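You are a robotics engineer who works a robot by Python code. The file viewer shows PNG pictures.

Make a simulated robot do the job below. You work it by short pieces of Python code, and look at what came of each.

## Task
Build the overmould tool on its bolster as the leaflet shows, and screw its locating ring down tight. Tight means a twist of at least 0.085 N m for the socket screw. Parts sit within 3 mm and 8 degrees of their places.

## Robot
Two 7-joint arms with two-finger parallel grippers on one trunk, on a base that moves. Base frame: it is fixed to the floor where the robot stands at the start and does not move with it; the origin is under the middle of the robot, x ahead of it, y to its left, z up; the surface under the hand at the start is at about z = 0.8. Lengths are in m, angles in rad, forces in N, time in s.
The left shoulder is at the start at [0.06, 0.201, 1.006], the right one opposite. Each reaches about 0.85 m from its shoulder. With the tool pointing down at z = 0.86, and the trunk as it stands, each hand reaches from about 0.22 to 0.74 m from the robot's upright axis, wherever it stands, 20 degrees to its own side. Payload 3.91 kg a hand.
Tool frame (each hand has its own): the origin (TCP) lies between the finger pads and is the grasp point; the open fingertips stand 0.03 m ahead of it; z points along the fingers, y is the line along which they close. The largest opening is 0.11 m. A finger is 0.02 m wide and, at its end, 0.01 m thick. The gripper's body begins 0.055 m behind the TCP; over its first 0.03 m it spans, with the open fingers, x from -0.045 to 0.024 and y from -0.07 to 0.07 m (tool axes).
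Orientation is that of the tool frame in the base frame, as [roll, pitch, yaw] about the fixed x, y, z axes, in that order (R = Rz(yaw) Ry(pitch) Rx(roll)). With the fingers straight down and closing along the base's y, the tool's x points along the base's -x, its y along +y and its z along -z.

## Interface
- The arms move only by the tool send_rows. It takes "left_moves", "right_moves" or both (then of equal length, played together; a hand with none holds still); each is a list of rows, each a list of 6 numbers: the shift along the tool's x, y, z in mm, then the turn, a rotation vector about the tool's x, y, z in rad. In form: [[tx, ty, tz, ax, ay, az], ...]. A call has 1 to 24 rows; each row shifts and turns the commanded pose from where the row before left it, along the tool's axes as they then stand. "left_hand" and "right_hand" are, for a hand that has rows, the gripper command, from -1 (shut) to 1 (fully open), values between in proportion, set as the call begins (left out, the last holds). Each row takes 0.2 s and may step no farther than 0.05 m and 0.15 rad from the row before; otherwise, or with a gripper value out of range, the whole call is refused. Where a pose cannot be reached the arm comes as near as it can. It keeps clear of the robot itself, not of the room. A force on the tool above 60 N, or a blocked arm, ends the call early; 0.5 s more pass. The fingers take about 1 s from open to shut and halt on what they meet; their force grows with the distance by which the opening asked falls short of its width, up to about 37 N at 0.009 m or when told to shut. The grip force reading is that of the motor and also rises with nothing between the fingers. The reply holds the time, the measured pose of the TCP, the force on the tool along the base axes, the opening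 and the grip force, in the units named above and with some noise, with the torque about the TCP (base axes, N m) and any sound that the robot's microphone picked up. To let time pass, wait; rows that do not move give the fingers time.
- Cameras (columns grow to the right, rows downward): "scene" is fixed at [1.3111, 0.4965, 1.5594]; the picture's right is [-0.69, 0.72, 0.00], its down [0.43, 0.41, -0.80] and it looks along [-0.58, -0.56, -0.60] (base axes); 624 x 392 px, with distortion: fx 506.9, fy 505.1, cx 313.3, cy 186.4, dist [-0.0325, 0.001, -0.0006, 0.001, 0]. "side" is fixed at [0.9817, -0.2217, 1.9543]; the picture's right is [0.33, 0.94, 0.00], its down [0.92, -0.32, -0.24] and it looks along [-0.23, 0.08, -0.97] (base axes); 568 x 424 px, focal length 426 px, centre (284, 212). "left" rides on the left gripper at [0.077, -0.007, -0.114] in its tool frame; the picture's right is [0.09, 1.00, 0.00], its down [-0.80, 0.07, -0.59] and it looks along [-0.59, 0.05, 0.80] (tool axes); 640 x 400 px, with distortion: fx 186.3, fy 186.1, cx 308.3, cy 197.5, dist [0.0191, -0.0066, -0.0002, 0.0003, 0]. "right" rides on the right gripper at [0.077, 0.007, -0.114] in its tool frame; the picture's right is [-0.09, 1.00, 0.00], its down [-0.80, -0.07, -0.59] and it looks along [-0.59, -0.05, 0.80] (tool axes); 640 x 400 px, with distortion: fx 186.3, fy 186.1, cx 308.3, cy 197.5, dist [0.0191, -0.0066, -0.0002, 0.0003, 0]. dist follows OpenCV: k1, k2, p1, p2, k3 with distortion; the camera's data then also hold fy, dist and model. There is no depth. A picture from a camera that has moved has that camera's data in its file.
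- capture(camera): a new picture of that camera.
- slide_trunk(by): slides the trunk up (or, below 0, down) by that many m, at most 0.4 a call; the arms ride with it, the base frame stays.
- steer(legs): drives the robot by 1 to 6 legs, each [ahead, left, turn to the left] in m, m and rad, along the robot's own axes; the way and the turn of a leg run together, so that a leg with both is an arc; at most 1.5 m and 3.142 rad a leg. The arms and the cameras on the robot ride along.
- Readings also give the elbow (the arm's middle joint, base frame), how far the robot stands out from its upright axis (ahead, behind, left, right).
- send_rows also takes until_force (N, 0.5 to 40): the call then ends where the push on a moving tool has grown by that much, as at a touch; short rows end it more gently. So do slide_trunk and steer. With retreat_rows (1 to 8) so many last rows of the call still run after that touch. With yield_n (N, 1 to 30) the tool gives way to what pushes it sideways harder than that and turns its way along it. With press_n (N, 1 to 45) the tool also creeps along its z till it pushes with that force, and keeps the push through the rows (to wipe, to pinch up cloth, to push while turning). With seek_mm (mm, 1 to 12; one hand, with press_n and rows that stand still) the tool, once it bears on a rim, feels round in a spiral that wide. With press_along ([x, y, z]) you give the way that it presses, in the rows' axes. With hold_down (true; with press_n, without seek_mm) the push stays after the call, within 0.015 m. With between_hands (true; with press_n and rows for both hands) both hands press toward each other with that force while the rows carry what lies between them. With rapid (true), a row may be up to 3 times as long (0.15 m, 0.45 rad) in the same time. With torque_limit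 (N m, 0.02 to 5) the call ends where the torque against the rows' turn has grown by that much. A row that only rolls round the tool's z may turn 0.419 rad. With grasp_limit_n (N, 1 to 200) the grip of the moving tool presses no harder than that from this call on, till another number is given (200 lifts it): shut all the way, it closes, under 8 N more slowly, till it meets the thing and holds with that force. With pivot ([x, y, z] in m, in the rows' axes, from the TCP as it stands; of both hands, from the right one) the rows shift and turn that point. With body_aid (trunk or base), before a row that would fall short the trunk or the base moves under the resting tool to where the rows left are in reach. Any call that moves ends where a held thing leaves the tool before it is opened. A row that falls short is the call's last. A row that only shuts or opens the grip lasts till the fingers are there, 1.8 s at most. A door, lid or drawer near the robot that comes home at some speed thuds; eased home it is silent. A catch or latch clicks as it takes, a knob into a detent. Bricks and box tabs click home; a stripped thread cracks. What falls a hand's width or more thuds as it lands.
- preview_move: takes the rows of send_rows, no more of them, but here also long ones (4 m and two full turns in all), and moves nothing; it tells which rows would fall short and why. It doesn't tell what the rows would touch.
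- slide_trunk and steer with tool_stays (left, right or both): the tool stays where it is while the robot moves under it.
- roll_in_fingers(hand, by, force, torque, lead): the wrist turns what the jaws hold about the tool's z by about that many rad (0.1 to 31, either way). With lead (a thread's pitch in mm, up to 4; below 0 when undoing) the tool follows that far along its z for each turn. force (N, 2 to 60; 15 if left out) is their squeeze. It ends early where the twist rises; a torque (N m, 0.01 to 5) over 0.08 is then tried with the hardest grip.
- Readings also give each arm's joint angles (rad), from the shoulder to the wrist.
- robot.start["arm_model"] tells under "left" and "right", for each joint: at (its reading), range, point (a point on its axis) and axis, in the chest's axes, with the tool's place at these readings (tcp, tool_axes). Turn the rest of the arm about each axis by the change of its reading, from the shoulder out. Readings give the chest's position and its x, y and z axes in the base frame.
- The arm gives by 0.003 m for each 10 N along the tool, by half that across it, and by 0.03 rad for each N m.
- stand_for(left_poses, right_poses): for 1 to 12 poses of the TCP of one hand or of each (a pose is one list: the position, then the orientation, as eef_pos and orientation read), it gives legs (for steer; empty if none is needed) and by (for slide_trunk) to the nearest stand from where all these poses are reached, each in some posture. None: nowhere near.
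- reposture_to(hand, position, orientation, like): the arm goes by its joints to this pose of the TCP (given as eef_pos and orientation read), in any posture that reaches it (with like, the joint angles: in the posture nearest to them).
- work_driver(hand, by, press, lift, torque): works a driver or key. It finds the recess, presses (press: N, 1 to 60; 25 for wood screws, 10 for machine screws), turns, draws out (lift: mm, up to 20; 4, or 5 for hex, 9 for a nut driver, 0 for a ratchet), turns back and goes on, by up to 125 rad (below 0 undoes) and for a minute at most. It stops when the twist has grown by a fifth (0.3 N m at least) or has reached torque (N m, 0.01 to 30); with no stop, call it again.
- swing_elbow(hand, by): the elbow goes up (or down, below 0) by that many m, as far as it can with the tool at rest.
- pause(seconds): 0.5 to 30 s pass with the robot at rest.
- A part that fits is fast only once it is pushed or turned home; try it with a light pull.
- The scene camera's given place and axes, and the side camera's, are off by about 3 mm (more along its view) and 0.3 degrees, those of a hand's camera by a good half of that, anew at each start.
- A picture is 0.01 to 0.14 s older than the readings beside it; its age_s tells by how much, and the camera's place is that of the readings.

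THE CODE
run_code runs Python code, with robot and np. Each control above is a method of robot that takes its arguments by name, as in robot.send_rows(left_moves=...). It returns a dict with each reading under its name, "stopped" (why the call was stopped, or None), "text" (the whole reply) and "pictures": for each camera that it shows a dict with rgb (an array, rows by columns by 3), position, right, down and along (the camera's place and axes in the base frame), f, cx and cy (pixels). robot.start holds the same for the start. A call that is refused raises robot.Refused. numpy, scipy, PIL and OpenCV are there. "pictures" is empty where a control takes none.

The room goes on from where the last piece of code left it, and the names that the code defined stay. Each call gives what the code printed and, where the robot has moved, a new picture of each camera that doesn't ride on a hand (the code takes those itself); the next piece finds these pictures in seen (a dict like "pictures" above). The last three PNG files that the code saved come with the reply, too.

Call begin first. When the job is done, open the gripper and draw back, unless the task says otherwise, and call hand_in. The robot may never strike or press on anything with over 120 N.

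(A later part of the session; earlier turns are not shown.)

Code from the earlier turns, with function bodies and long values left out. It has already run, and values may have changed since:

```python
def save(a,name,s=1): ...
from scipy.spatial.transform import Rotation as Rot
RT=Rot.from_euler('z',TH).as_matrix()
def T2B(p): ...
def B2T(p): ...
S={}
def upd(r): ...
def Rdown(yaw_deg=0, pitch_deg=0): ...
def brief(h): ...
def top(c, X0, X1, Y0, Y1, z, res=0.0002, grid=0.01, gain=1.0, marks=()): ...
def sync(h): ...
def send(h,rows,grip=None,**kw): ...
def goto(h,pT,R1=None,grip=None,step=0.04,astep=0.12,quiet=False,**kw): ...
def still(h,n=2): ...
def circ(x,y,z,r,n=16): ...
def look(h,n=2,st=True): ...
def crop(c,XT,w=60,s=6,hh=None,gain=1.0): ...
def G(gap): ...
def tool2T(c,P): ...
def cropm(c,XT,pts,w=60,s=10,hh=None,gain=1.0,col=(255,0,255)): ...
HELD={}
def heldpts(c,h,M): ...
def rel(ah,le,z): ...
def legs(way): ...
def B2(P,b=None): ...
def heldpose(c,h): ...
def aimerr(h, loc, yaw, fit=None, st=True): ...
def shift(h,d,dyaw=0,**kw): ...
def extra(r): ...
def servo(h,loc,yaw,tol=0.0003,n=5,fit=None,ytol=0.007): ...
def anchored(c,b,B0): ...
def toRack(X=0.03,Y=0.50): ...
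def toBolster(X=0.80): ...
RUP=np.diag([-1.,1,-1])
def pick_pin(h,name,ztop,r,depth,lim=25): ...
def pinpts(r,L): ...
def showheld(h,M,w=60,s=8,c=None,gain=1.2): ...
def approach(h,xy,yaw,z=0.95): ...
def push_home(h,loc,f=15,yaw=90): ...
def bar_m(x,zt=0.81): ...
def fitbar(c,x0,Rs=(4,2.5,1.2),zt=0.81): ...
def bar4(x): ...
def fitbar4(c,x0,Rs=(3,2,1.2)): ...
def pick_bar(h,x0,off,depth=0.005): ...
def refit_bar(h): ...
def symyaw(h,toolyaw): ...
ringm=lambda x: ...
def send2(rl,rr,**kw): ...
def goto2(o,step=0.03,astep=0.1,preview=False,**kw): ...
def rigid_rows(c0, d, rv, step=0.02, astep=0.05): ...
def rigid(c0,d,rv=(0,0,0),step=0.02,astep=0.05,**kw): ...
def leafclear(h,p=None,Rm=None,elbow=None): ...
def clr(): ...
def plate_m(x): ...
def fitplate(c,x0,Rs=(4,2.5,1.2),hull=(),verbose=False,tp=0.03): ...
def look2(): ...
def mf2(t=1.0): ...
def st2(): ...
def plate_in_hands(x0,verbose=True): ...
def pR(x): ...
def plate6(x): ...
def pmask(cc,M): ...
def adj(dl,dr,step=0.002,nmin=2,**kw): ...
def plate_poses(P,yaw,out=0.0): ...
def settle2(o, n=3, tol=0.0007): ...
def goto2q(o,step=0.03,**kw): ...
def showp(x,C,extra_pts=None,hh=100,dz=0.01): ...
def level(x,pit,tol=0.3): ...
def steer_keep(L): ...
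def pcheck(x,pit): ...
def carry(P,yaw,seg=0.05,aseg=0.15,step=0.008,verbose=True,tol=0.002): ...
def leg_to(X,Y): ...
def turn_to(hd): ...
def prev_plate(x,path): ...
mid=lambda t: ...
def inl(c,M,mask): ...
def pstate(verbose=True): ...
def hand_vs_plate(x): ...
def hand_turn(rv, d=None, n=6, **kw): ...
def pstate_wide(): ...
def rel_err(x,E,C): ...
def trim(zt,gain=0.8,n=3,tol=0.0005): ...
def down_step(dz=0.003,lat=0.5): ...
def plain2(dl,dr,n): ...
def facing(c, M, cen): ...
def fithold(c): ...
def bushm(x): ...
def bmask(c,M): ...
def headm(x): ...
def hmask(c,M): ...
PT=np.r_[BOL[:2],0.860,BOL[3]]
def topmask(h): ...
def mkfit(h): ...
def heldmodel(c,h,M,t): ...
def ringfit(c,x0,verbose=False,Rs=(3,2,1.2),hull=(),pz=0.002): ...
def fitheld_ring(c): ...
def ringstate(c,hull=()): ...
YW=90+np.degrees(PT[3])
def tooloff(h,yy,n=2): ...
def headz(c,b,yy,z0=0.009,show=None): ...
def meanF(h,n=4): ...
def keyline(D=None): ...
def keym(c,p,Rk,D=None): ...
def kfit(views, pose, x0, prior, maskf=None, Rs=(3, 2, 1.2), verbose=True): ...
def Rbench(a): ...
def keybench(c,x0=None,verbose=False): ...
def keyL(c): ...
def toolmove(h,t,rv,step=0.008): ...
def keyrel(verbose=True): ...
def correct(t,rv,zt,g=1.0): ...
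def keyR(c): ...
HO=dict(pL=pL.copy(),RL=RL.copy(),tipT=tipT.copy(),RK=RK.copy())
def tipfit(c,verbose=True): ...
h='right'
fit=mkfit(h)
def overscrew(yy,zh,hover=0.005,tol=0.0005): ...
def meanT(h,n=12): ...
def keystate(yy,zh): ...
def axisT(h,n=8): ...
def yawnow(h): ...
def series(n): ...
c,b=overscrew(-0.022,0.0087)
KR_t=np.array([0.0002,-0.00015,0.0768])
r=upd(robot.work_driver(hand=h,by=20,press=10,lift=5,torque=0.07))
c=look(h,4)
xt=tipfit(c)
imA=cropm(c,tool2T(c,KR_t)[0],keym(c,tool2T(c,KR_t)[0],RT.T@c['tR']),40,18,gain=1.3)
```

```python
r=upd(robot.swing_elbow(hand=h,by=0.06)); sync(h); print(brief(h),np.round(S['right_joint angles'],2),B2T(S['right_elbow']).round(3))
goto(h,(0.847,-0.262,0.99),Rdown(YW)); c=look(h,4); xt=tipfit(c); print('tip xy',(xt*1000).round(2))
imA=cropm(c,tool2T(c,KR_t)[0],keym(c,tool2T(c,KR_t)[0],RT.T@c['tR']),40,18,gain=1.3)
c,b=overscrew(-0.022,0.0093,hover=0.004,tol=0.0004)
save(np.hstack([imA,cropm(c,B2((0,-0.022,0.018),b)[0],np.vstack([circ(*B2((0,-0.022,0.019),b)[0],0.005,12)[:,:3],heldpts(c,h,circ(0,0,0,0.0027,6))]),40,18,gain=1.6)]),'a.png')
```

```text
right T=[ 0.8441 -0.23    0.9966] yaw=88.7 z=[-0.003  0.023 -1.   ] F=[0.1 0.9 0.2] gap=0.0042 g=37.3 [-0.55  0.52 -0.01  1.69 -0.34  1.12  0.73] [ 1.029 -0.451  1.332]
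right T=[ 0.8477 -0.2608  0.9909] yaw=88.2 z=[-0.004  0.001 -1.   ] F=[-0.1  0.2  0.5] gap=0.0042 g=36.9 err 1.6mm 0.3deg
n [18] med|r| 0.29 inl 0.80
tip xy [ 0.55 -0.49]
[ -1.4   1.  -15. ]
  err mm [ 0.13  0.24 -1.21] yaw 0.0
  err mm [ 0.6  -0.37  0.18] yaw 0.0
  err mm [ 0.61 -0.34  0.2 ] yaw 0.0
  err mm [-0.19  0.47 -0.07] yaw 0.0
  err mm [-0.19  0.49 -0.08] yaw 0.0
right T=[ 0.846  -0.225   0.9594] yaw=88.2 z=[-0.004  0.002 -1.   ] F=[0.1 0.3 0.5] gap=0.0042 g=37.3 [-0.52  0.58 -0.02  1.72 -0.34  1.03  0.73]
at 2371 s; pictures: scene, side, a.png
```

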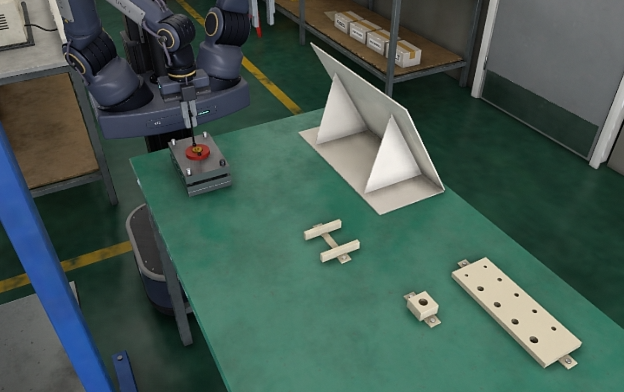

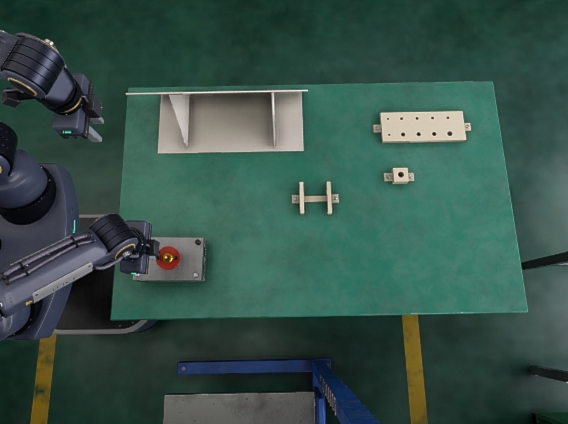

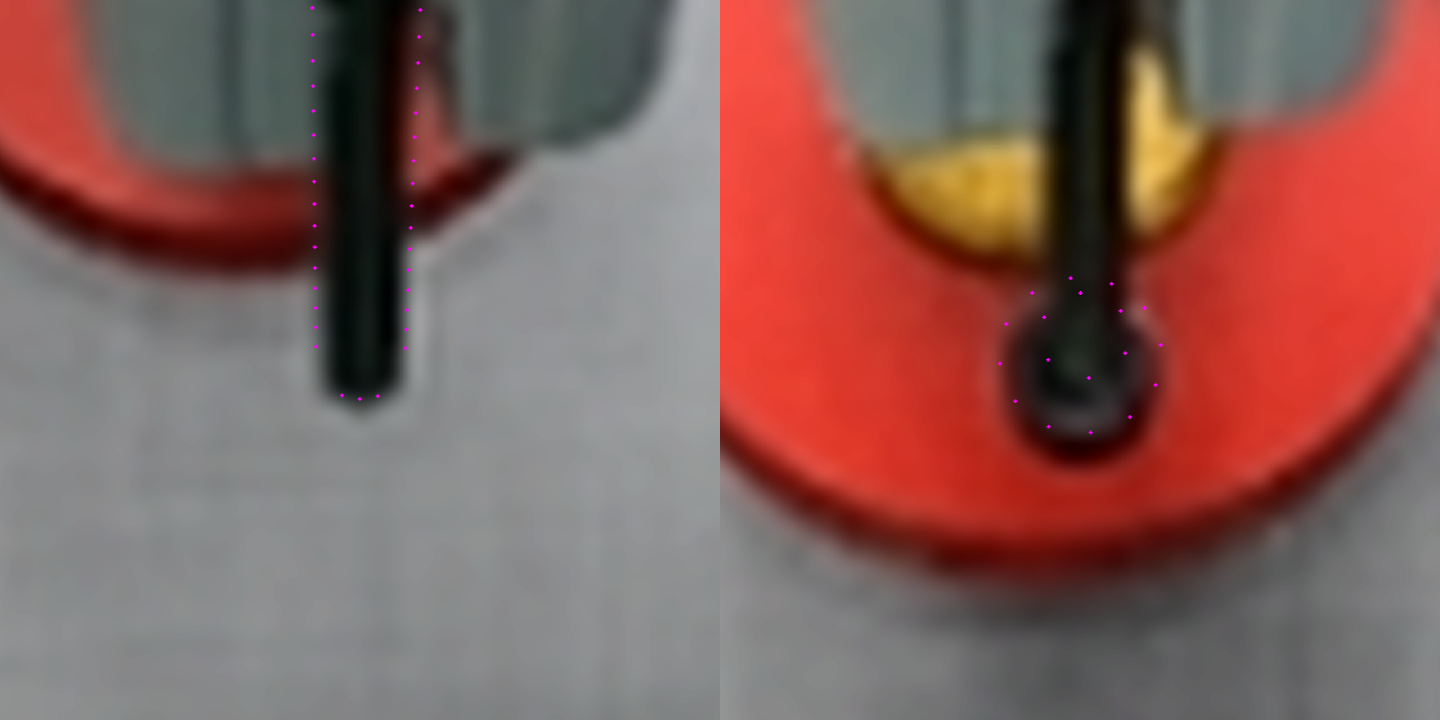

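```python
r=upd(robot.work_driver(hand=h,by=20,press=10,lift=5,torque=0.07)); sync(h)
print(r['text'].split('chest axes')[1]); print(brief(h),np.round(S[h+'_joint angles'],2),S[h+'_ft_torque'],S['t'])
save(keystate(-0.022,0.008),'a.png')
```

```text
: [[0.3191, 0.9477, -0.0013], [-0.9477, 0.3191, -0.0008], [-0.0003, 0.0015, 1.0]]
stops so far: 2
turned: 6.475
right T=[ 0.8465 -0.2264  0.9618] yaw=-72.1 z=[ 0.001  0.006 -1.   ] F=[ 0.5 -0.6  0. ] gap=0.0042 g=36.7 [-1.19  0.84 -1.01  1.72  0.4   1.05  2.91] [-0.04, 0.01, 0.01] 2424.7
tip rel hole [ 0.01 -1.14 13.67]
at 2425 s; pictures: scene, side, a.png
```

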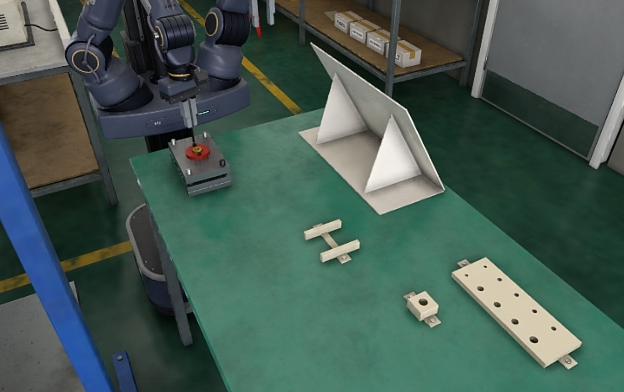

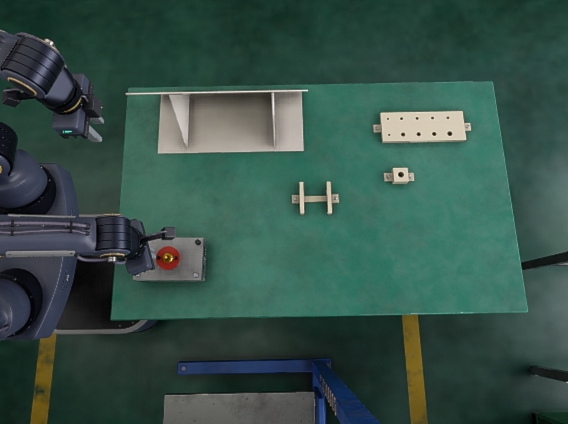

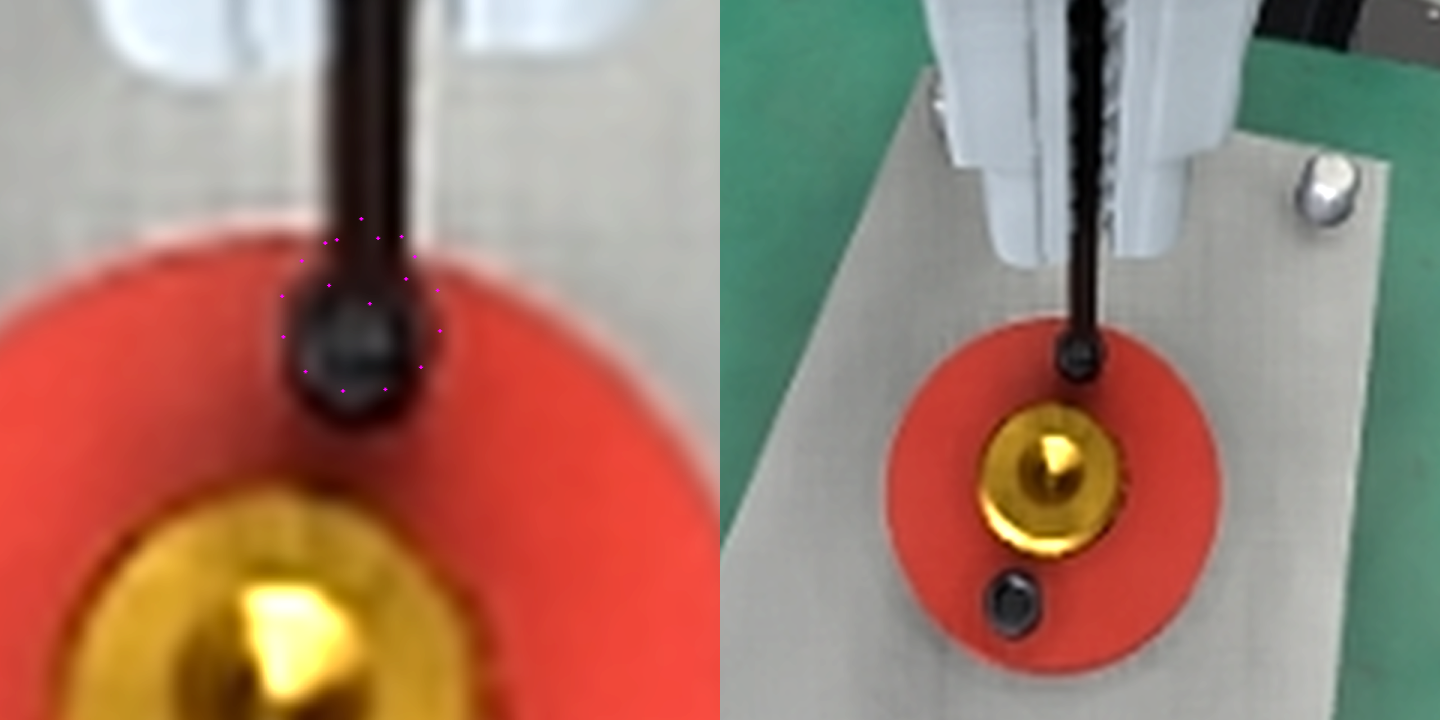

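```python
def midwrist():
    sync(h); shift(h,[0,0,0.008],step=0.004)
    j7=S['right_joint angles'][6]; d=(YW-yawnow(h)+180)%360-180
    if j7>1.8 and d<0: d+=360
    if j7<-1.2 and d>0: d-=360
    for k in range(2): shift(h,[0,0,0],np.radians(d/2))
    print(brief(h),np.round(S[h+'_joint angles'],2))
midwrist()
c,b=overscrew(-0.022,0.008,hover=0.004,tol=0.0005)
r=upd(robot.work_driver(hand=h,by=20,press=10,lift=5,torque=0.07)); sync(h)
print(r['text'].split('chest axes')[1]); print(brief(h),np.round(S[h+'_joint angles'],2),S[h+'_ft_torque'],S['t'])
save(keystate(-0.022,0.0065),'a.png')
```

```text
right T=[ 0.8461 -0.2245  0.9685] yaw=88.5 z=[-0.001 -0.008 -1.   ] F=[ 0.9 -0.6 -0.4] gap=0.0042 g=37.4 [-0.79  0.61 -0.38  1.7  -0.11  1.03  0.53]
[ -0.2   0.3 -13.7]
  err mm [-0.09  0.64 -0.48] yaw 0.0
  err mm [ 0.07 -0.83 -0.2 ] yaw 0.0
  err mm [ 0.21 -0.42 -0.59] yaw 0.0
right T=[ 0.8455 -0.2232  0.9592] yaw=88.5 z=[ 0.004 -0.002 -1.   ] F=[-0.  -0.2  0. ] gap=0.0042 g=37.0 [-0.78  0.62 -0.38  1.71 -0.11  1.    0.54]
: [[0.3191, 0.9477, -0.0014], [-0.9477, 0.3191, -0.0007], [-0.0002, 0.0015, 1.0]]
stops so far: 2
turned: 4.224
stopped: the twist has grown
right T=[ 0.8461 -0.2239  0.9498] yaw=-10.3 z=[ 0.001 -0.004 -1.   ] F=[-1.3 -0.8 -0.5] gap=0.0042 g=37.1 [-1.04  0.74 -0.78  1.72  0.21  0.99  1.99] [-0.05, 0.05, -0.02] 2467.8
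tip rel hole [0.1  0.06 3.83]
at 2468 s; pictures: scene, side, a.png
```

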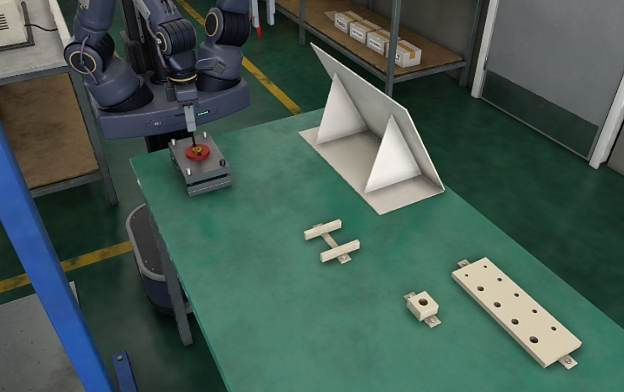

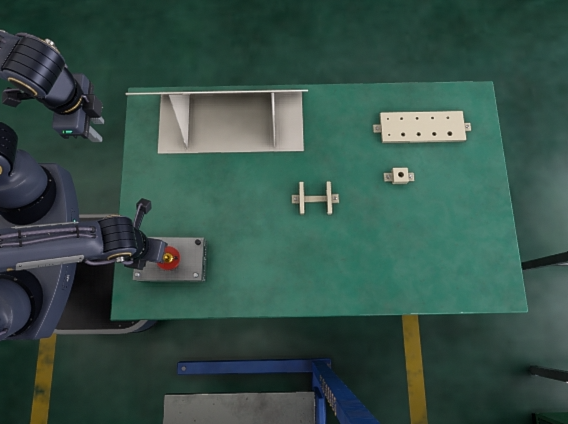

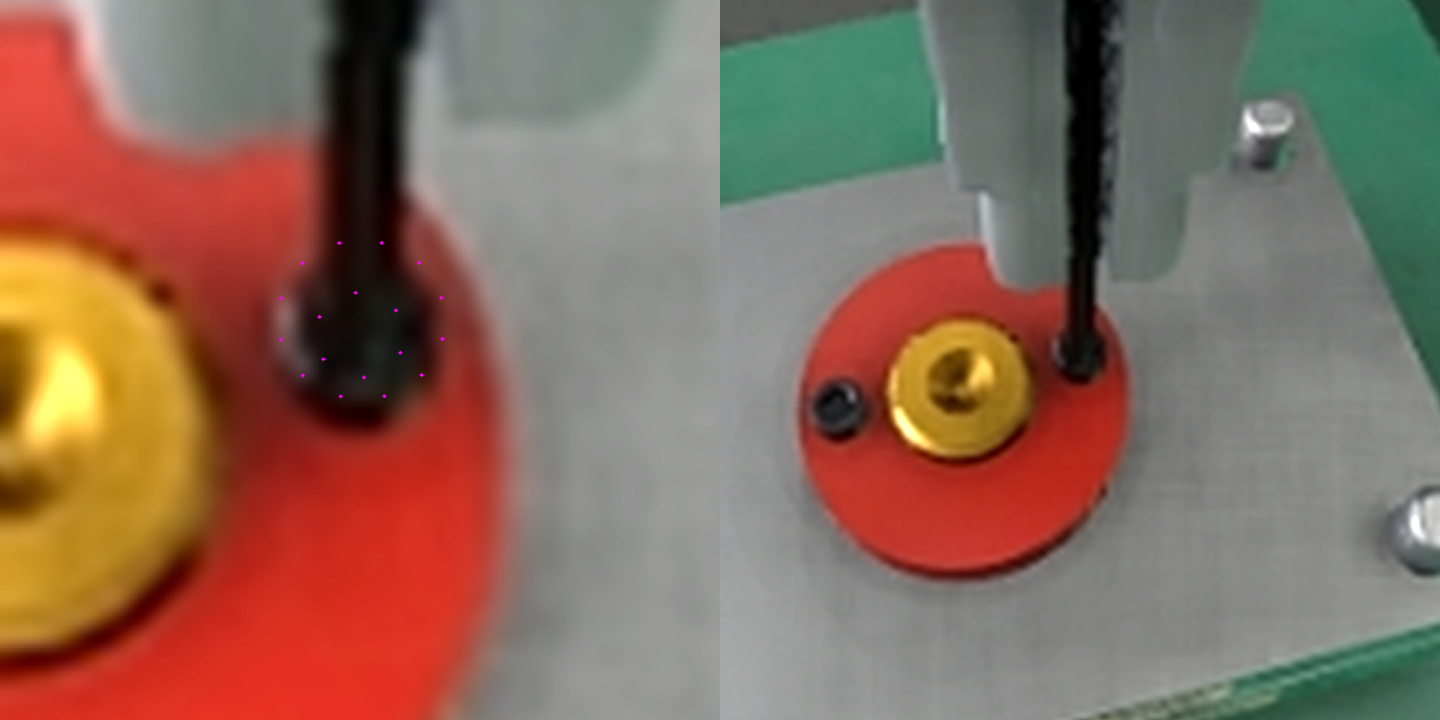

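```python
sync(h); r=send(h,[[0]*6]*4,press_n=5); print(brief(h))
LOG2=[]
def tighten(n,target=0.115,st=0.06):
    cnt=0
    for i in range(n):
        if S['right_joint angles'][6]>2.85: print('wrist end'); break
        r=send(h,[[0,0,0,0,0,st]]); t1=r[h+'_ft_torque'][2]
        if extra(r)!=['stops so far: 2']: print(extra(r))
        tq,F=axisT(h,10); LOG2.append((yawnow(h),tq)); print(i,'yaw %.1f  first %.2f  held %.3f'%(LOG2[-1][0],t1,tq),F.round(1))
        cnt+=tq>target
        if cnt>=2 or tq>target+0.02: break
tighten(16)
print(np.round(S[h+'_joint angles'],2))
```

```text
right T=[ 0.8459 -0.2241  0.9497] yaw=-10.2 z=[ 0.001 -0.001 -1.   ] F=[ 1.1 -0.5  4.1] gap=0.0042 g=36.8
0 yaw -13.1  first -0.01  held 0.016 [-0.3 -1.2  5. ]
1 yaw -16.9  first 0.09  held 0.031 [-0.  -0.7  4.5]
2 yaw -20.1  first 0.07  held 0.058 [-0.4 -1.7  4.7]
3 yaw -23.9  first 0.10  held 0.024 [ 0.3 -1.1  6.5]
4 yaw -27.2  first 0.16  held 0.025 [-0.  -1.5  4.7]
5 yaw -30.7  first 0.09  held 0.045 [-0.9 -1.9  4.8]
6 yaw -33.9  first 0.10  held 0.055 [-0.6 -1.6  4.6]
7 yaw -37.6  first 0.13  held 0.052 [ 1.2 -1.3  4.7]
8 yaw -41.1  first 0.14  held 0.065 [ 0.  -1.5  4.6]
9 yaw -44.3  first 0.16  held 0.058 [-0.2 -1.   4.5]
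10 yaw -47.6  first 0.18  held 0.078 [0.3 0.3 3.9]
11 yaw -51.1  first 0.12  held 0.082 [ 0.  -1.1  4.2]
12 yaw -54.6  first 0.21  held 0.123 [-0.4 -1.6  4.8]
13 yaw -57.8  first 0.19  held 0.113 [-1.4 -1.   4.6]
14 yaw -61.2  first 0.16  held 0.116 [-0.9 -1.6  4.7]
[-1.16  0.85 -1.    1.72  0.42  1.03  2.71]
at 2523 s; pictures: scene, side
```

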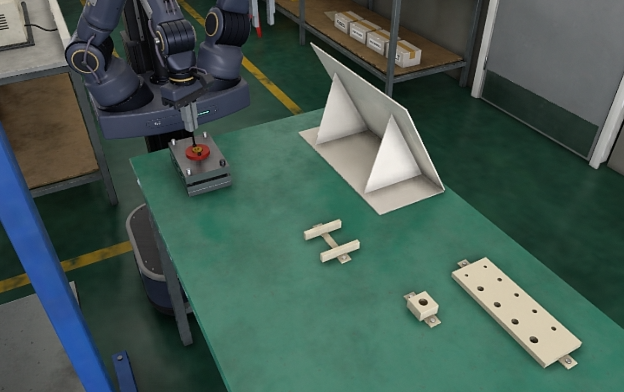

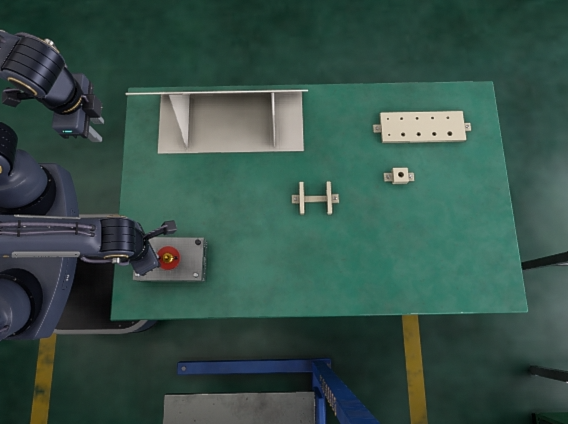

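```python
s=series(24); print(s,s.mean().round(3))
def unload():
    for i in range(5):
        r=send(h,[[0,0,0,0,0,-0.03]]); tq,F=axisT(h,5); print('yaw %.1f twist %.3f'%(yawnow(h),tq),F.round(1))
        if tq<0.015: break
    r=shift(h,[0,0,0.012],step=0.001,until_force=12); print(brief(h))
if s.mean()>0.1:
    unload(); print('zero in air %.3f'%series(16).mean())
```

```text
[0.12 0.14 0.1  0.08 0.11 0.11 0.1  0.14 0.11 0.09 0.06 0.09 0.08 0.05 0.06 0.08 0.09 0.11 0.12 0.13 0.09 0.14 0.13 0.09] 0.101
yaw -59.9 twist 0.040 [-0.5 -1.3  4.9]
yaw -58.2 twist 0.004 [-0.  -1.3  5. ]
right T=[ 0.8464 -0.2253  0.9607] yaw=-58.2 z=[-0.002 -0.001 -1.   ] F=[-0.3 -0.3  0. ] gap=0.0042 g=37.1
zero in air 0.001
at 2542 s; pictures: scene, side
```

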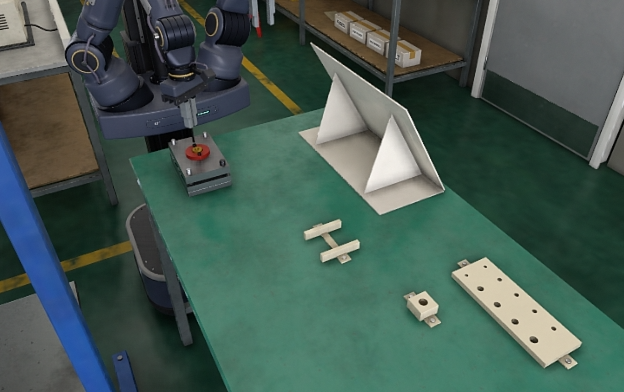

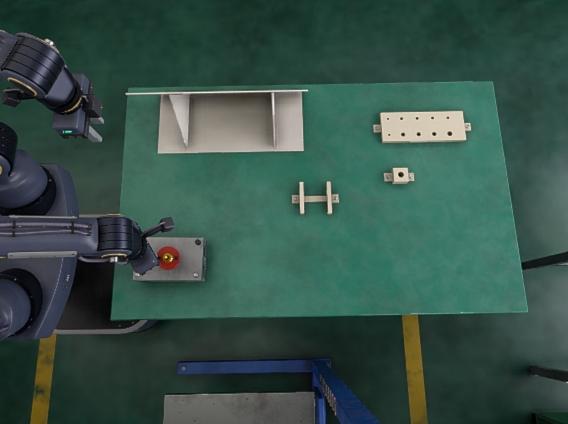

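```python
def engage(yy,yaw):
    loc=np.array([0,yy,0.0097+0.0066]); Rw=Rdown(yaw)
    p=B2(loc+[0,0,0.012],PT)[0]; goto(h,p-B2T(Rw@KR_t),Rw,quiet=True,step=0.02)
    e,ey,c,bb=aimerr(h,loc+[0,0,0.003],None,fit); assert np.abs(e[:2]).max()<0.005
    shift(h,e*[0.8,0.8,1],step=0.004)
    servo(h,loc+[0,0,0.002],None,fit=fit,tol=0.00035,n=6)
    r=shift(h,[0,0,-0.006],step=0.0007,until_force=3)
    r=send(h,[[0]*6]*5,press_n=4)
    return tipz(yy)
def tipz(yy):
    c=look(h,2,st=False); b=fit(c); d=(Rot.from_euler('z',-b[3]).apply(heldpose(c,h)[0]-b[:3])-[0,yy,0.0097]); print('tip rel hole',(d*1000).round(2),'yaw %.1f'%yawnow(h),B2T(S[h+'_force']).round(1)); return d[2]
sync(h); shift(h,[0,0,0.006],step=0.003)
shift(h,[0,0,0],np.radians(61.5)); shift(h,[0,0,0],np.radians(61.5)); print(np.round(S[h+'_joint angles'],2))
z=engage(-0.022,65)
```

```text
[-0.84  0.62 -0.45  1.71 -0.07  1.02  0.91]
  err mm [-0.36  0.08 -1.03] yaw 0.0
  err mm [-0.63 -0.05  0.11] yaw 0.0
  err mm [ 0.4  -0.09 -0.05] yaw 0.0
  err mm [ 0.41 -0.12 -0.05] yaw 0.0
  err mm [ 0.39 -0.11 -0.03] yaw 0.0
  err mm [ 0.39 -0.14 -0.03] yaw 0.0
STOPPED: stopped in row 5 (right hand): the force on the tool changed by as much as was asked; the commanded pose now lies on the row's line, as far along as the tool got
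tip rel hole [-0.04 -0.37  6.39] yaw 64.8 [-0.5 -1.   1.1]
at 2558 s; pictures: scene, side
```

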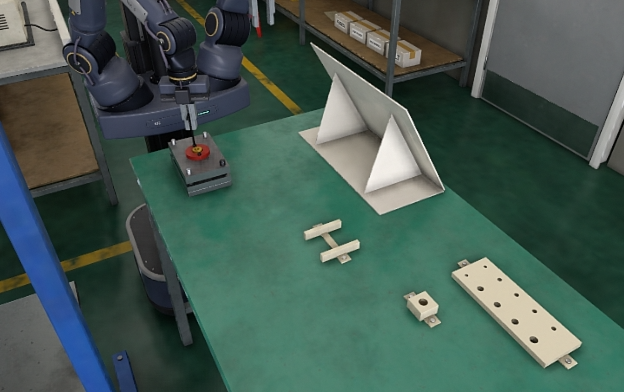

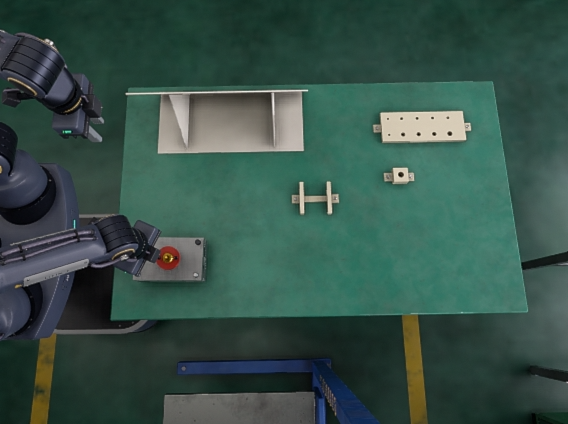

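```python
def wiggle(yy):
    for rows in ([[0,0,0,0,0,0.025]]*3+[[0,0,0,0,0,-0.025]]*6+[[0,0,0,0,0,0.025]]*3,):
        r=send(h,rows,press_n=5); z=tipz(yy)
    return z
z=wiggle(-0.022)
if z>0.0048:
    r=send(h,[[0]*6]*3,press_n=6,seek_mm=1.5); print(extra(r)); z=tipz(-0.022)
```

```text
tip rel hole [-0.1  -0.43  3.91] yaw 65.2 [-1.4 -2.7  4.3]
at 2560 s; pictures: scene, side
```

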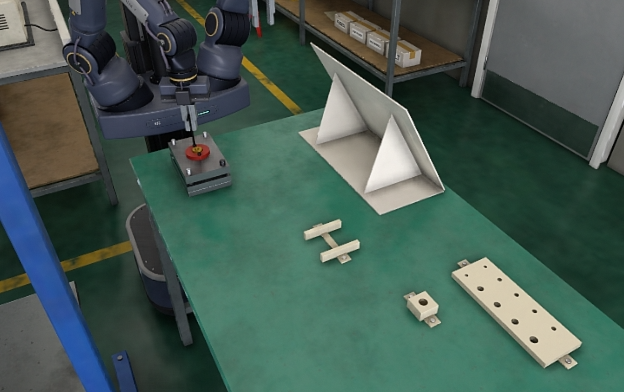

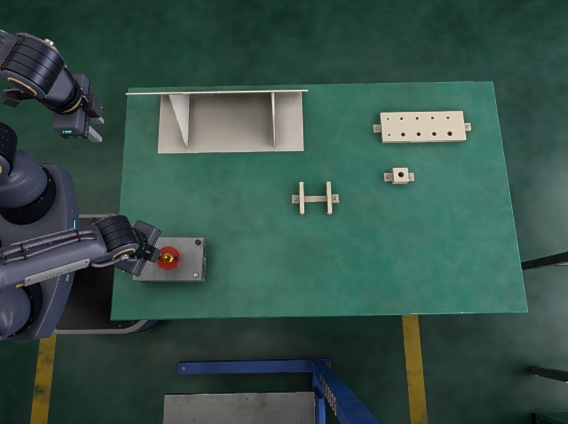

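```python
def tighten2(n,target=0.125,st=0.04):
    H=[]
    for i in range(n):
        r=send(h,[[0,0,0,0,0,st/2]]*2); t1=r[h+'_ft_torque'][2]
        if extra(r)!=['stops so far: 2']: print(extra(r))
        tq,F=axisT(h,14); H.append(tq); print(i,'yaw %.1f  first %.2f  held %.3f'%(yawnow(h),t1,tq),F.round(1),S[h+'_finger_gap'])
        if (len(H)>1 and np.mean(H[-2:])>target) or tq>target+0.025: break
tighten2(10)
s=series(24); print(s.mean().round(3))
```

```text
0 yaw 63.0  first 0.01  held 0.012 [-0.8 -2.6  5. ] 0.0042
1 yaw 60.4  first 0.12  held 0.072 [-0.3 -3.2  4.9] 0.0042
2 yaw 58.2  first 0.19  held 0.104 [-0.2 -1.3  5. ] 0.0042
3 yaw 56.3  first 0.25  held 0.132 [-0.6 -2.3  5.4] 0.0042
4 yaw 54.0  first 0.22  held 0.138 [-0.8 -2.4  5.1] 0.0043
0.11
at 2592 s; pictures: scene, side
```

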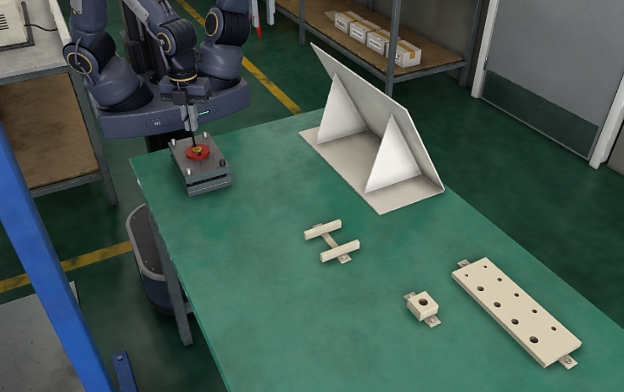

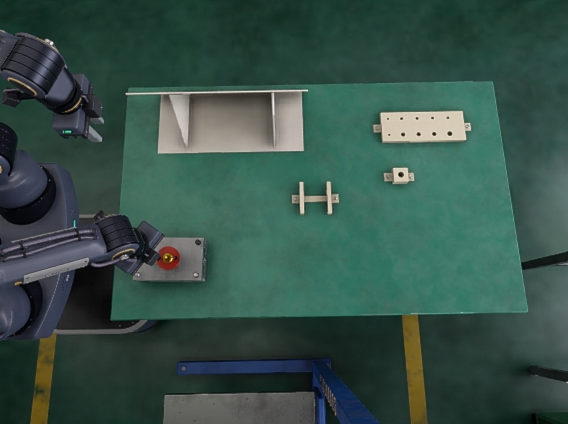

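```python
unload(); sync(h); shift(h,[0,0,0.006],step=0.003)
z=engage(0.022,55)
if z>0.0048: z=wiggle(0.022)
if z>0.0048:
    r=send(h,[[0]*6]*3,press_n=6,seek_mm=1.5); print(extra(r)); z=tipz(0.022)
if z<0.0048:
    for i in range(6):
        r=send(h,[[0,0,0,0,0,0.015]]*2); t1=r[h+'_ft_torque'][2]
        tq,F=axisT(h,12); print(i,'yaw %.1f  first %.2f  held %.3f'%(yawnow(h),t1,tq),F.round(1))
        if tq>0.125 or t1>0.22: break
```

```text
yaw 55.3 twist 0.030 [ 0.4 -0.8  4.8]
yaw 56.8 twist 0.004 [ 0.4 -0.3  4.8]
right T=[ 0.8465 -0.2242  0.9608] yaw=56.8 z=[ 0.003  0.005 -1.   ] F=[-0.9  0.8  0. ] gap=0.0042 g=37.1
  err mm [ 0.16  0.23 -0.42] yaw 0.0
STOPPED: stopped in row 6 (right hand): the force on the tool changed by as much as was asked; the commanded pose now lies on the row's line, as far along as the tool got
tip rel hole [0.35 0.11 5.51] yaw 55.2 [0.2 1.1 2. ]
tip rel hole [ 0.15 -0.14  4.06] yaw 55.3 [0.9 1.  4.1]
0 yaw 53.6  first 0.13  held 0.113 [0.4 0.8 4.5]
1 yaw 52.1  first 0.20  held 0.106 [-0.1 -0.5  5.1]
2 yaw 50.2  first 0.22  held 0.111 [-1.  -0.5  4.6]
3 yaw 48.5  first 0.29  held 0.149 [-1.  -0.7  5. ]
at 2625 s; pictures: scene, side
```

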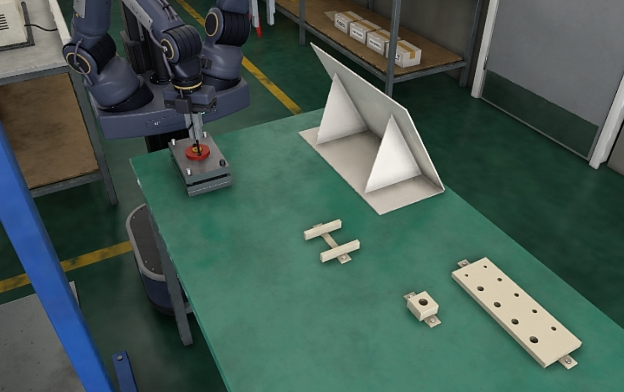

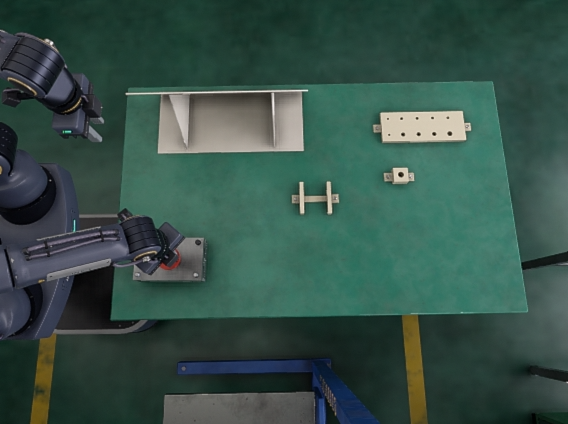

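```python
unload(); sync(h); shift(h,[0,0,0.03],step=0.01)
goto(h,(0.90,-0.22,1.07),Rdown(90),quiet=True); goto(h,rel(0.36,-0.2,1.15),Rdown(90),quiet=True)
goto('left',(0.72,-0.26,1.12),Rdown(90),grip=G(0.10),quiet=True); clr()
goto('left',(0.8466,-0.17,0.97),Rdown(YW)); clr()
c=look('left',4); b=mkfit(None)(c,verbose=True); print(b.round(4))
ims=[top(c,b[0]-0.065,b[0]+0.065,b[1]-0.1,b[1]+0.1,b[2]+0.008,0.0002,gain=1.3)]
goto('left',(0.80,-0.2037,0.95),Rdown(45),quiet=True); clr()
goto('left',(0.765,-0.2037,0.925),Rdown(0,0)); clr()
c2=look('left',4); 
save(ims[0],'a.png'); save(crop(c2,(0.83,-0.2037,0.85),240,6,130,gain=1.4),'b.png')
```

```text
yaw 50.1 twist 0.052 [-0.6 -0.2  5.5]
yaw 51.6 twist 0.026 [0.  1.  4.4]
yaw 53.2 twist 0.000 [-0.4  1.3  3.6]
right T=[ 0.8482 -0.181   0.961 ] yaw=53.1 z=[-0.001 -0.003 -1.   ] F=[ 0.   1.5 -0.6] gap=0.0042 g=37.0
leaflet clearance hand/arm {'left': array([0.178, 0.234]), 'right': array([0.461, 0.524])}
left T=[ 0.8452 -0.171   0.9699] yaw=88.4 z=[ 0.001 -0.    -1.   ] F=[ 0.3 -1.   0.3] gap=0.0999 g=0.1 err 1.8mm 0.0deg
leaflet clearance hand/arm {'left': array([0.275, 0.148]), 'right': array([0.461, 0.524])}
n 101 med|r| 0.15 px inl 0.90
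[ 0.8461 -0.2033  0.8603 -0.0301]
leaflet clearance hand/arm {'left': array([0.208, 0.13 ]), 'right': array([0.461, 0.524])}
left T=[ 0.7629 -0.205   0.924 ] yaw=0.1 z=[-0.004  0.002 -1.   ] F=[-0.1 -0.4 -0.9] gap=0.0999 g=0.0 err 2.6mm 0.3deg
leaflet clearance hand/arm {'left': array([0.16 , 0.091]), 'right': array([0.461, 0.524])}
at 2647 s; pictures: scene, side, a.png, b.png
```

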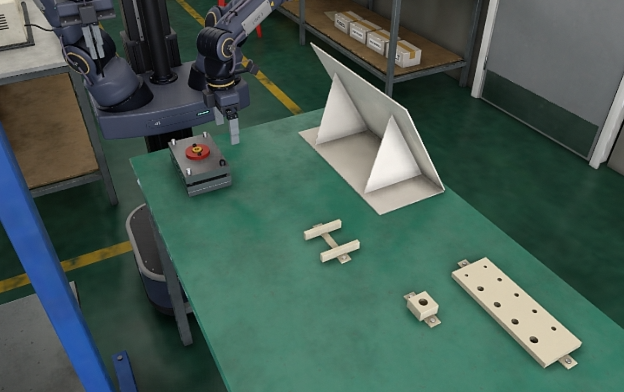

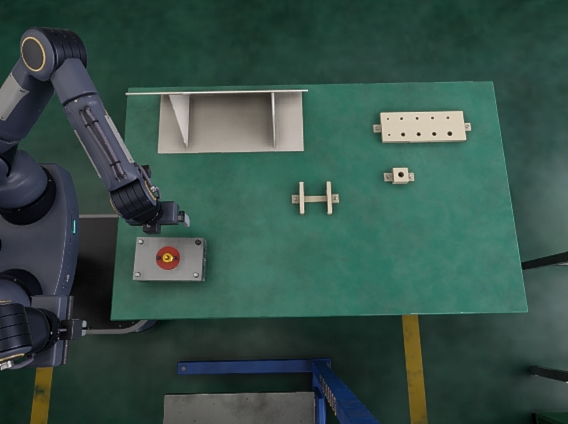

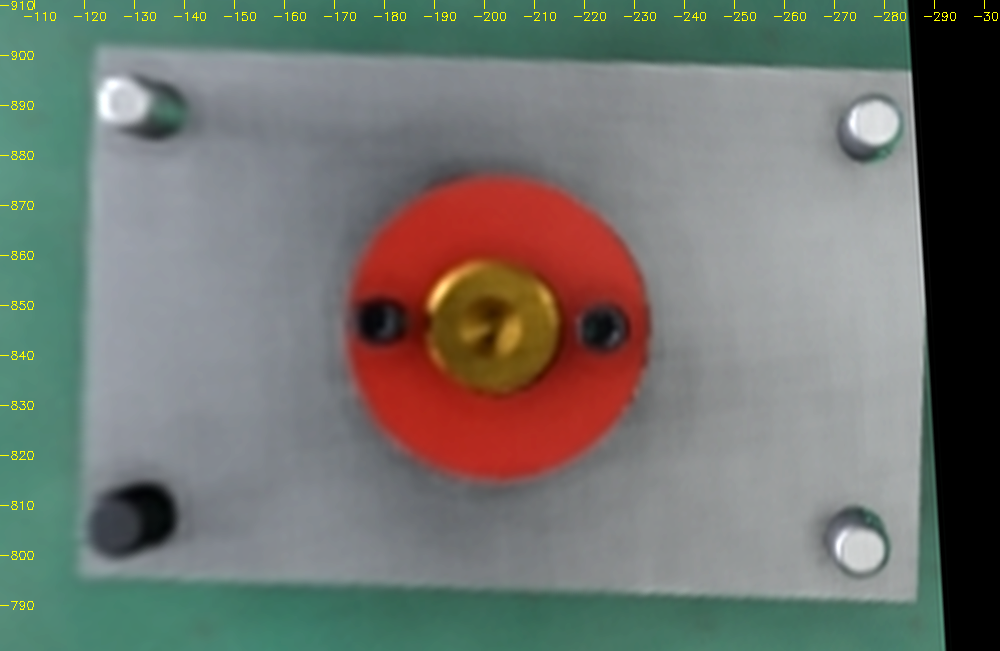

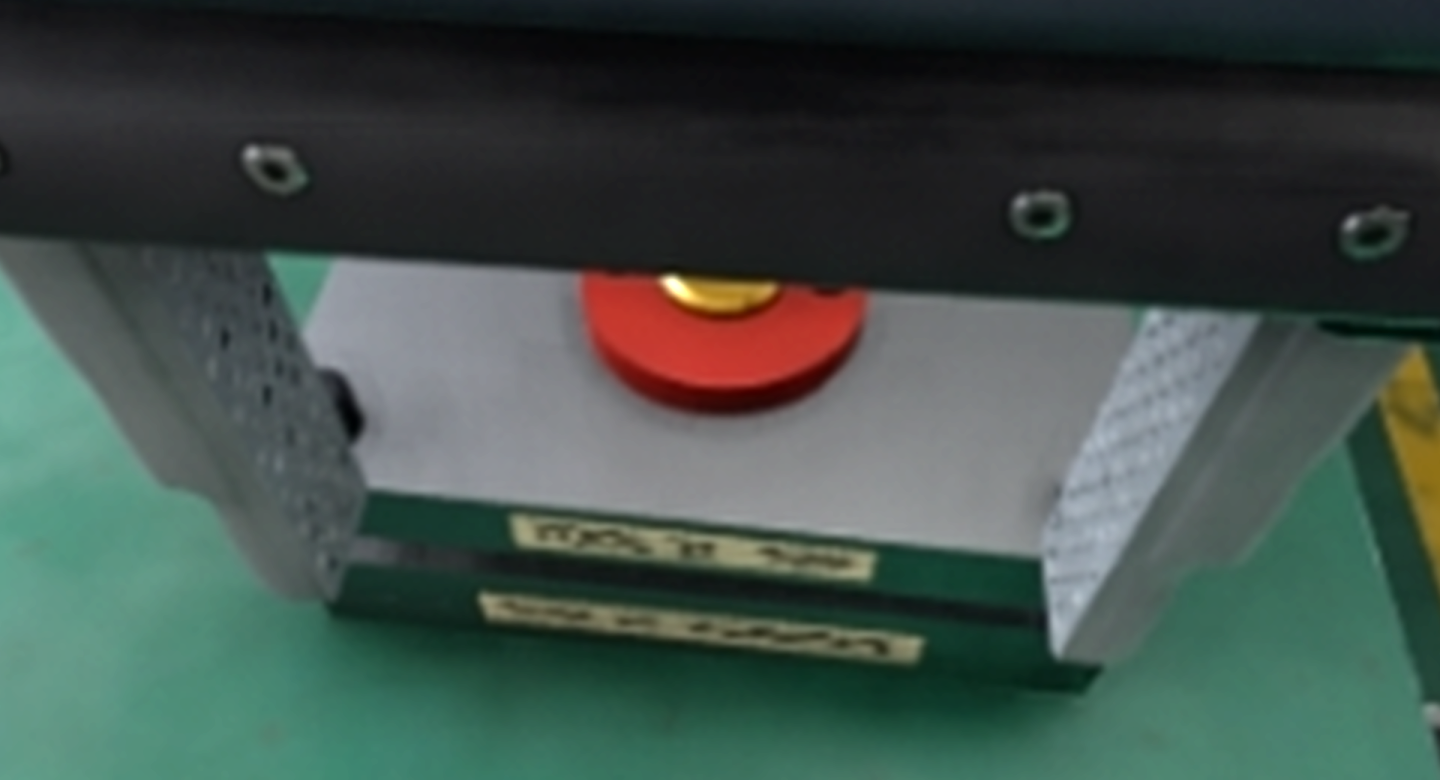

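```python
goto('left',(0.79,-0.22,1.03),Rdown(40),grip=G(0.04),quiet=True); clr()
goto('left',(0.74,-0.27,1.13),Rdown(90),quiet=True); clr()
toRack(0.03,0.43); clr()
goto('right',rel(0.38,-0.13,1.17),quiet=True); clr()
legs([(0.12,0.43,0)]); clr()
tipT,RK,RL,pL=HO['tipT'],HO['RK'],HO['RL'],HO['pL']; zk=B2T(RK[:,2])
goto('right',(0.62,0.38,1.15),Rdown(0),quiet=True); clr()
goto('right',tipT-0.0768*zk,RK,step=0.025,astep=0.08); clr()
zl=B2T(RL[:,2])
goto('left',(0.58,0.64,1.07),Rdown(-45,20),quiet=True)
goto('left',pL-0.09*zl,RL,step=0.03,astep=0.1,grip=G(0.04))
goto('left',pL-0.04*zl,RL,step=0.015)
cl,cr=look2(); p,Rk=keyR(cr)
save(np.hstack([cropm(cr,p-0.04*zk,keym(cr,p,Rk),110,7,110,gain=1.3),cropm(cl,p-0.04*zk,keym(cl,p,Rk),110,7,110,gain=1.3)]),'a.png')
```

```text
leaflet clearance hand/arm {'left': array([0.197, 0.167]), 'right': array([0.461, 0.524])}
leaflet clearance hand/arm {'left': array([0.2  , 0.238]), 'right': array([0.461, 0.524])}
base [-0.168 -0.736 -1.077] stopped None
base [-0.154  0.443 -0.16 ] stopped None
base [ 0.031  0.424 -0.447] stopped None
leaflet clearance hand/arm {'left': array([0.424, 0.496]), 'right': array([0.112, 0.243])}
leaflet clearance hand/arm {'left': array([0.424, 0.496]), 'right': array([0.144, 0.278])}
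base [ 0.118  0.433 -0.332] stopped None
leaflet clearance hand/arm {'left': array([0.424, 0.478]), 'right': array([0.126, 0.207])}
leaflet clearance hand/arm {'left': array([0.425, 0.478]), 'right': array([0.22 , 0.207])}
right T=[0.6197 0.4346 0.9978] yaw=0.0 z=[ 0.003  0.571 -0.821] F=[0.  0.5 0. ] gap=0.0042 g=36.7 err 1.4mm 0.3deg
leaflet clearance hand/arm {'left': array([0.425, 0.478]), 'right': array([0.151, 0.124])}
left T=[0.6194 0.564  1.0238] yaw=-90.1 z=[-0.003 -0.819 -0.574] F=[ 0.1 -0.5 -0.9] gap=0.04 g=0.0 err 2.4mm 0.2deg
left T=[0.6188 0.5233 0.9942] yaw=-90.1 z=[-0.003 -0.818 -0.575] F=[ 0.6  0.3 -0.1] gap=0.04 g=0.0 err 2.3mm 0.2deg
at 2683 s; pictures: scene, side, a.png
```

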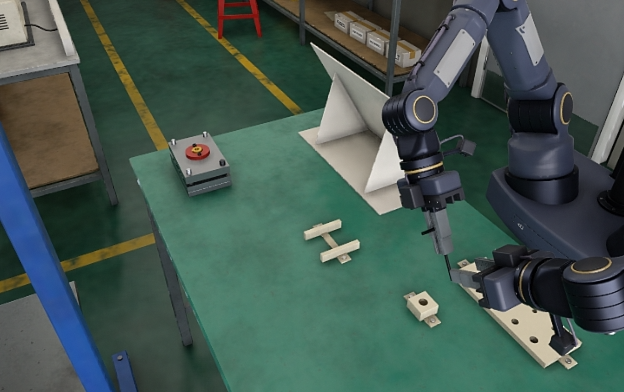

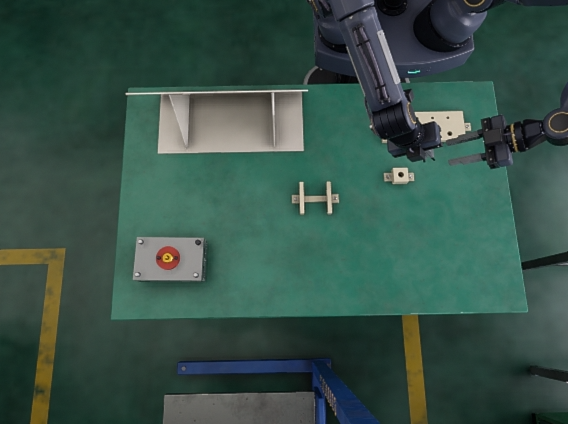

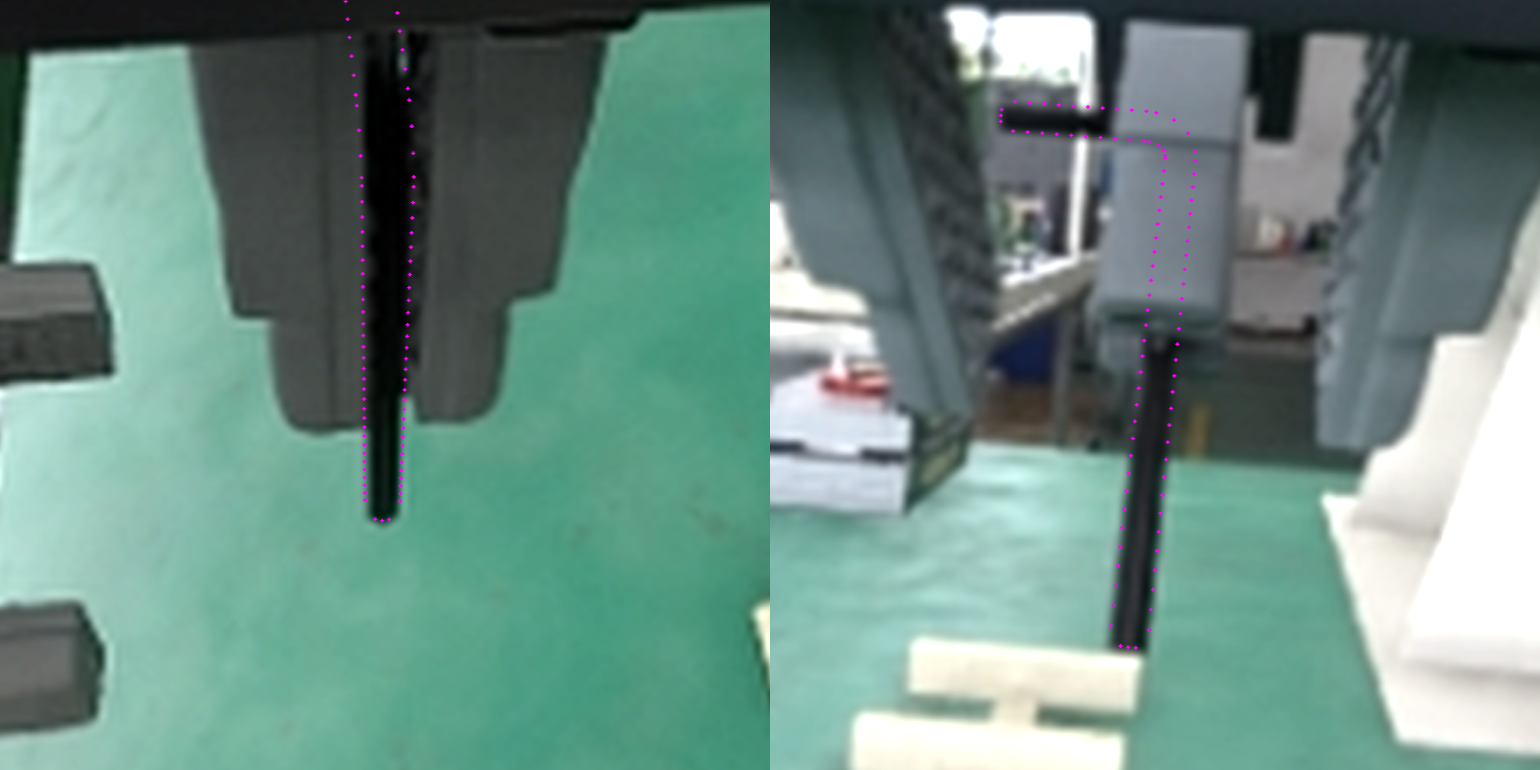

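```python
KL_t=np.array([0.025,0,0.0265])
send('left',[[0]*6],G(0.024))
for i in range(3):
    cl,cr=look2(); p,Rk=keyR(cr); t=cl['tR'].T@(T2B(p)-cl['tp']); print('tip in left tool',(t*1000).round(1))
    d=t-KL_t
    if np.abs(d).max()<0.0009: break
    toolmove('left',d*(1 if i==0 else 0.8),np.zeros(3),step=0.008)
cl,cr=look2(); p,Rk=keyR(cr); print(B2T(S['left_force']).round(1),B2T(S['right_force']).round(1))
save(np.hstack([cropm(cr,p-0.02*zk,keym(cr,p,Rk),80,9,80,gain=1.3),cropm(cl,p-0.02*zk,keym(cl,p,Rk),80,9,80,gain=1.3)]),'a.png')
```

```text
tip in left tool [21.8  2.5 71.1]
tip in left tool [26.2 -1.6 26.8]
tip in left tool [25.7 -0.8 26.1]
[-0.   1.4  0.3] [-0.3  0.3  0. ]
at 2686 s; pictures: scene, side, a.png
```

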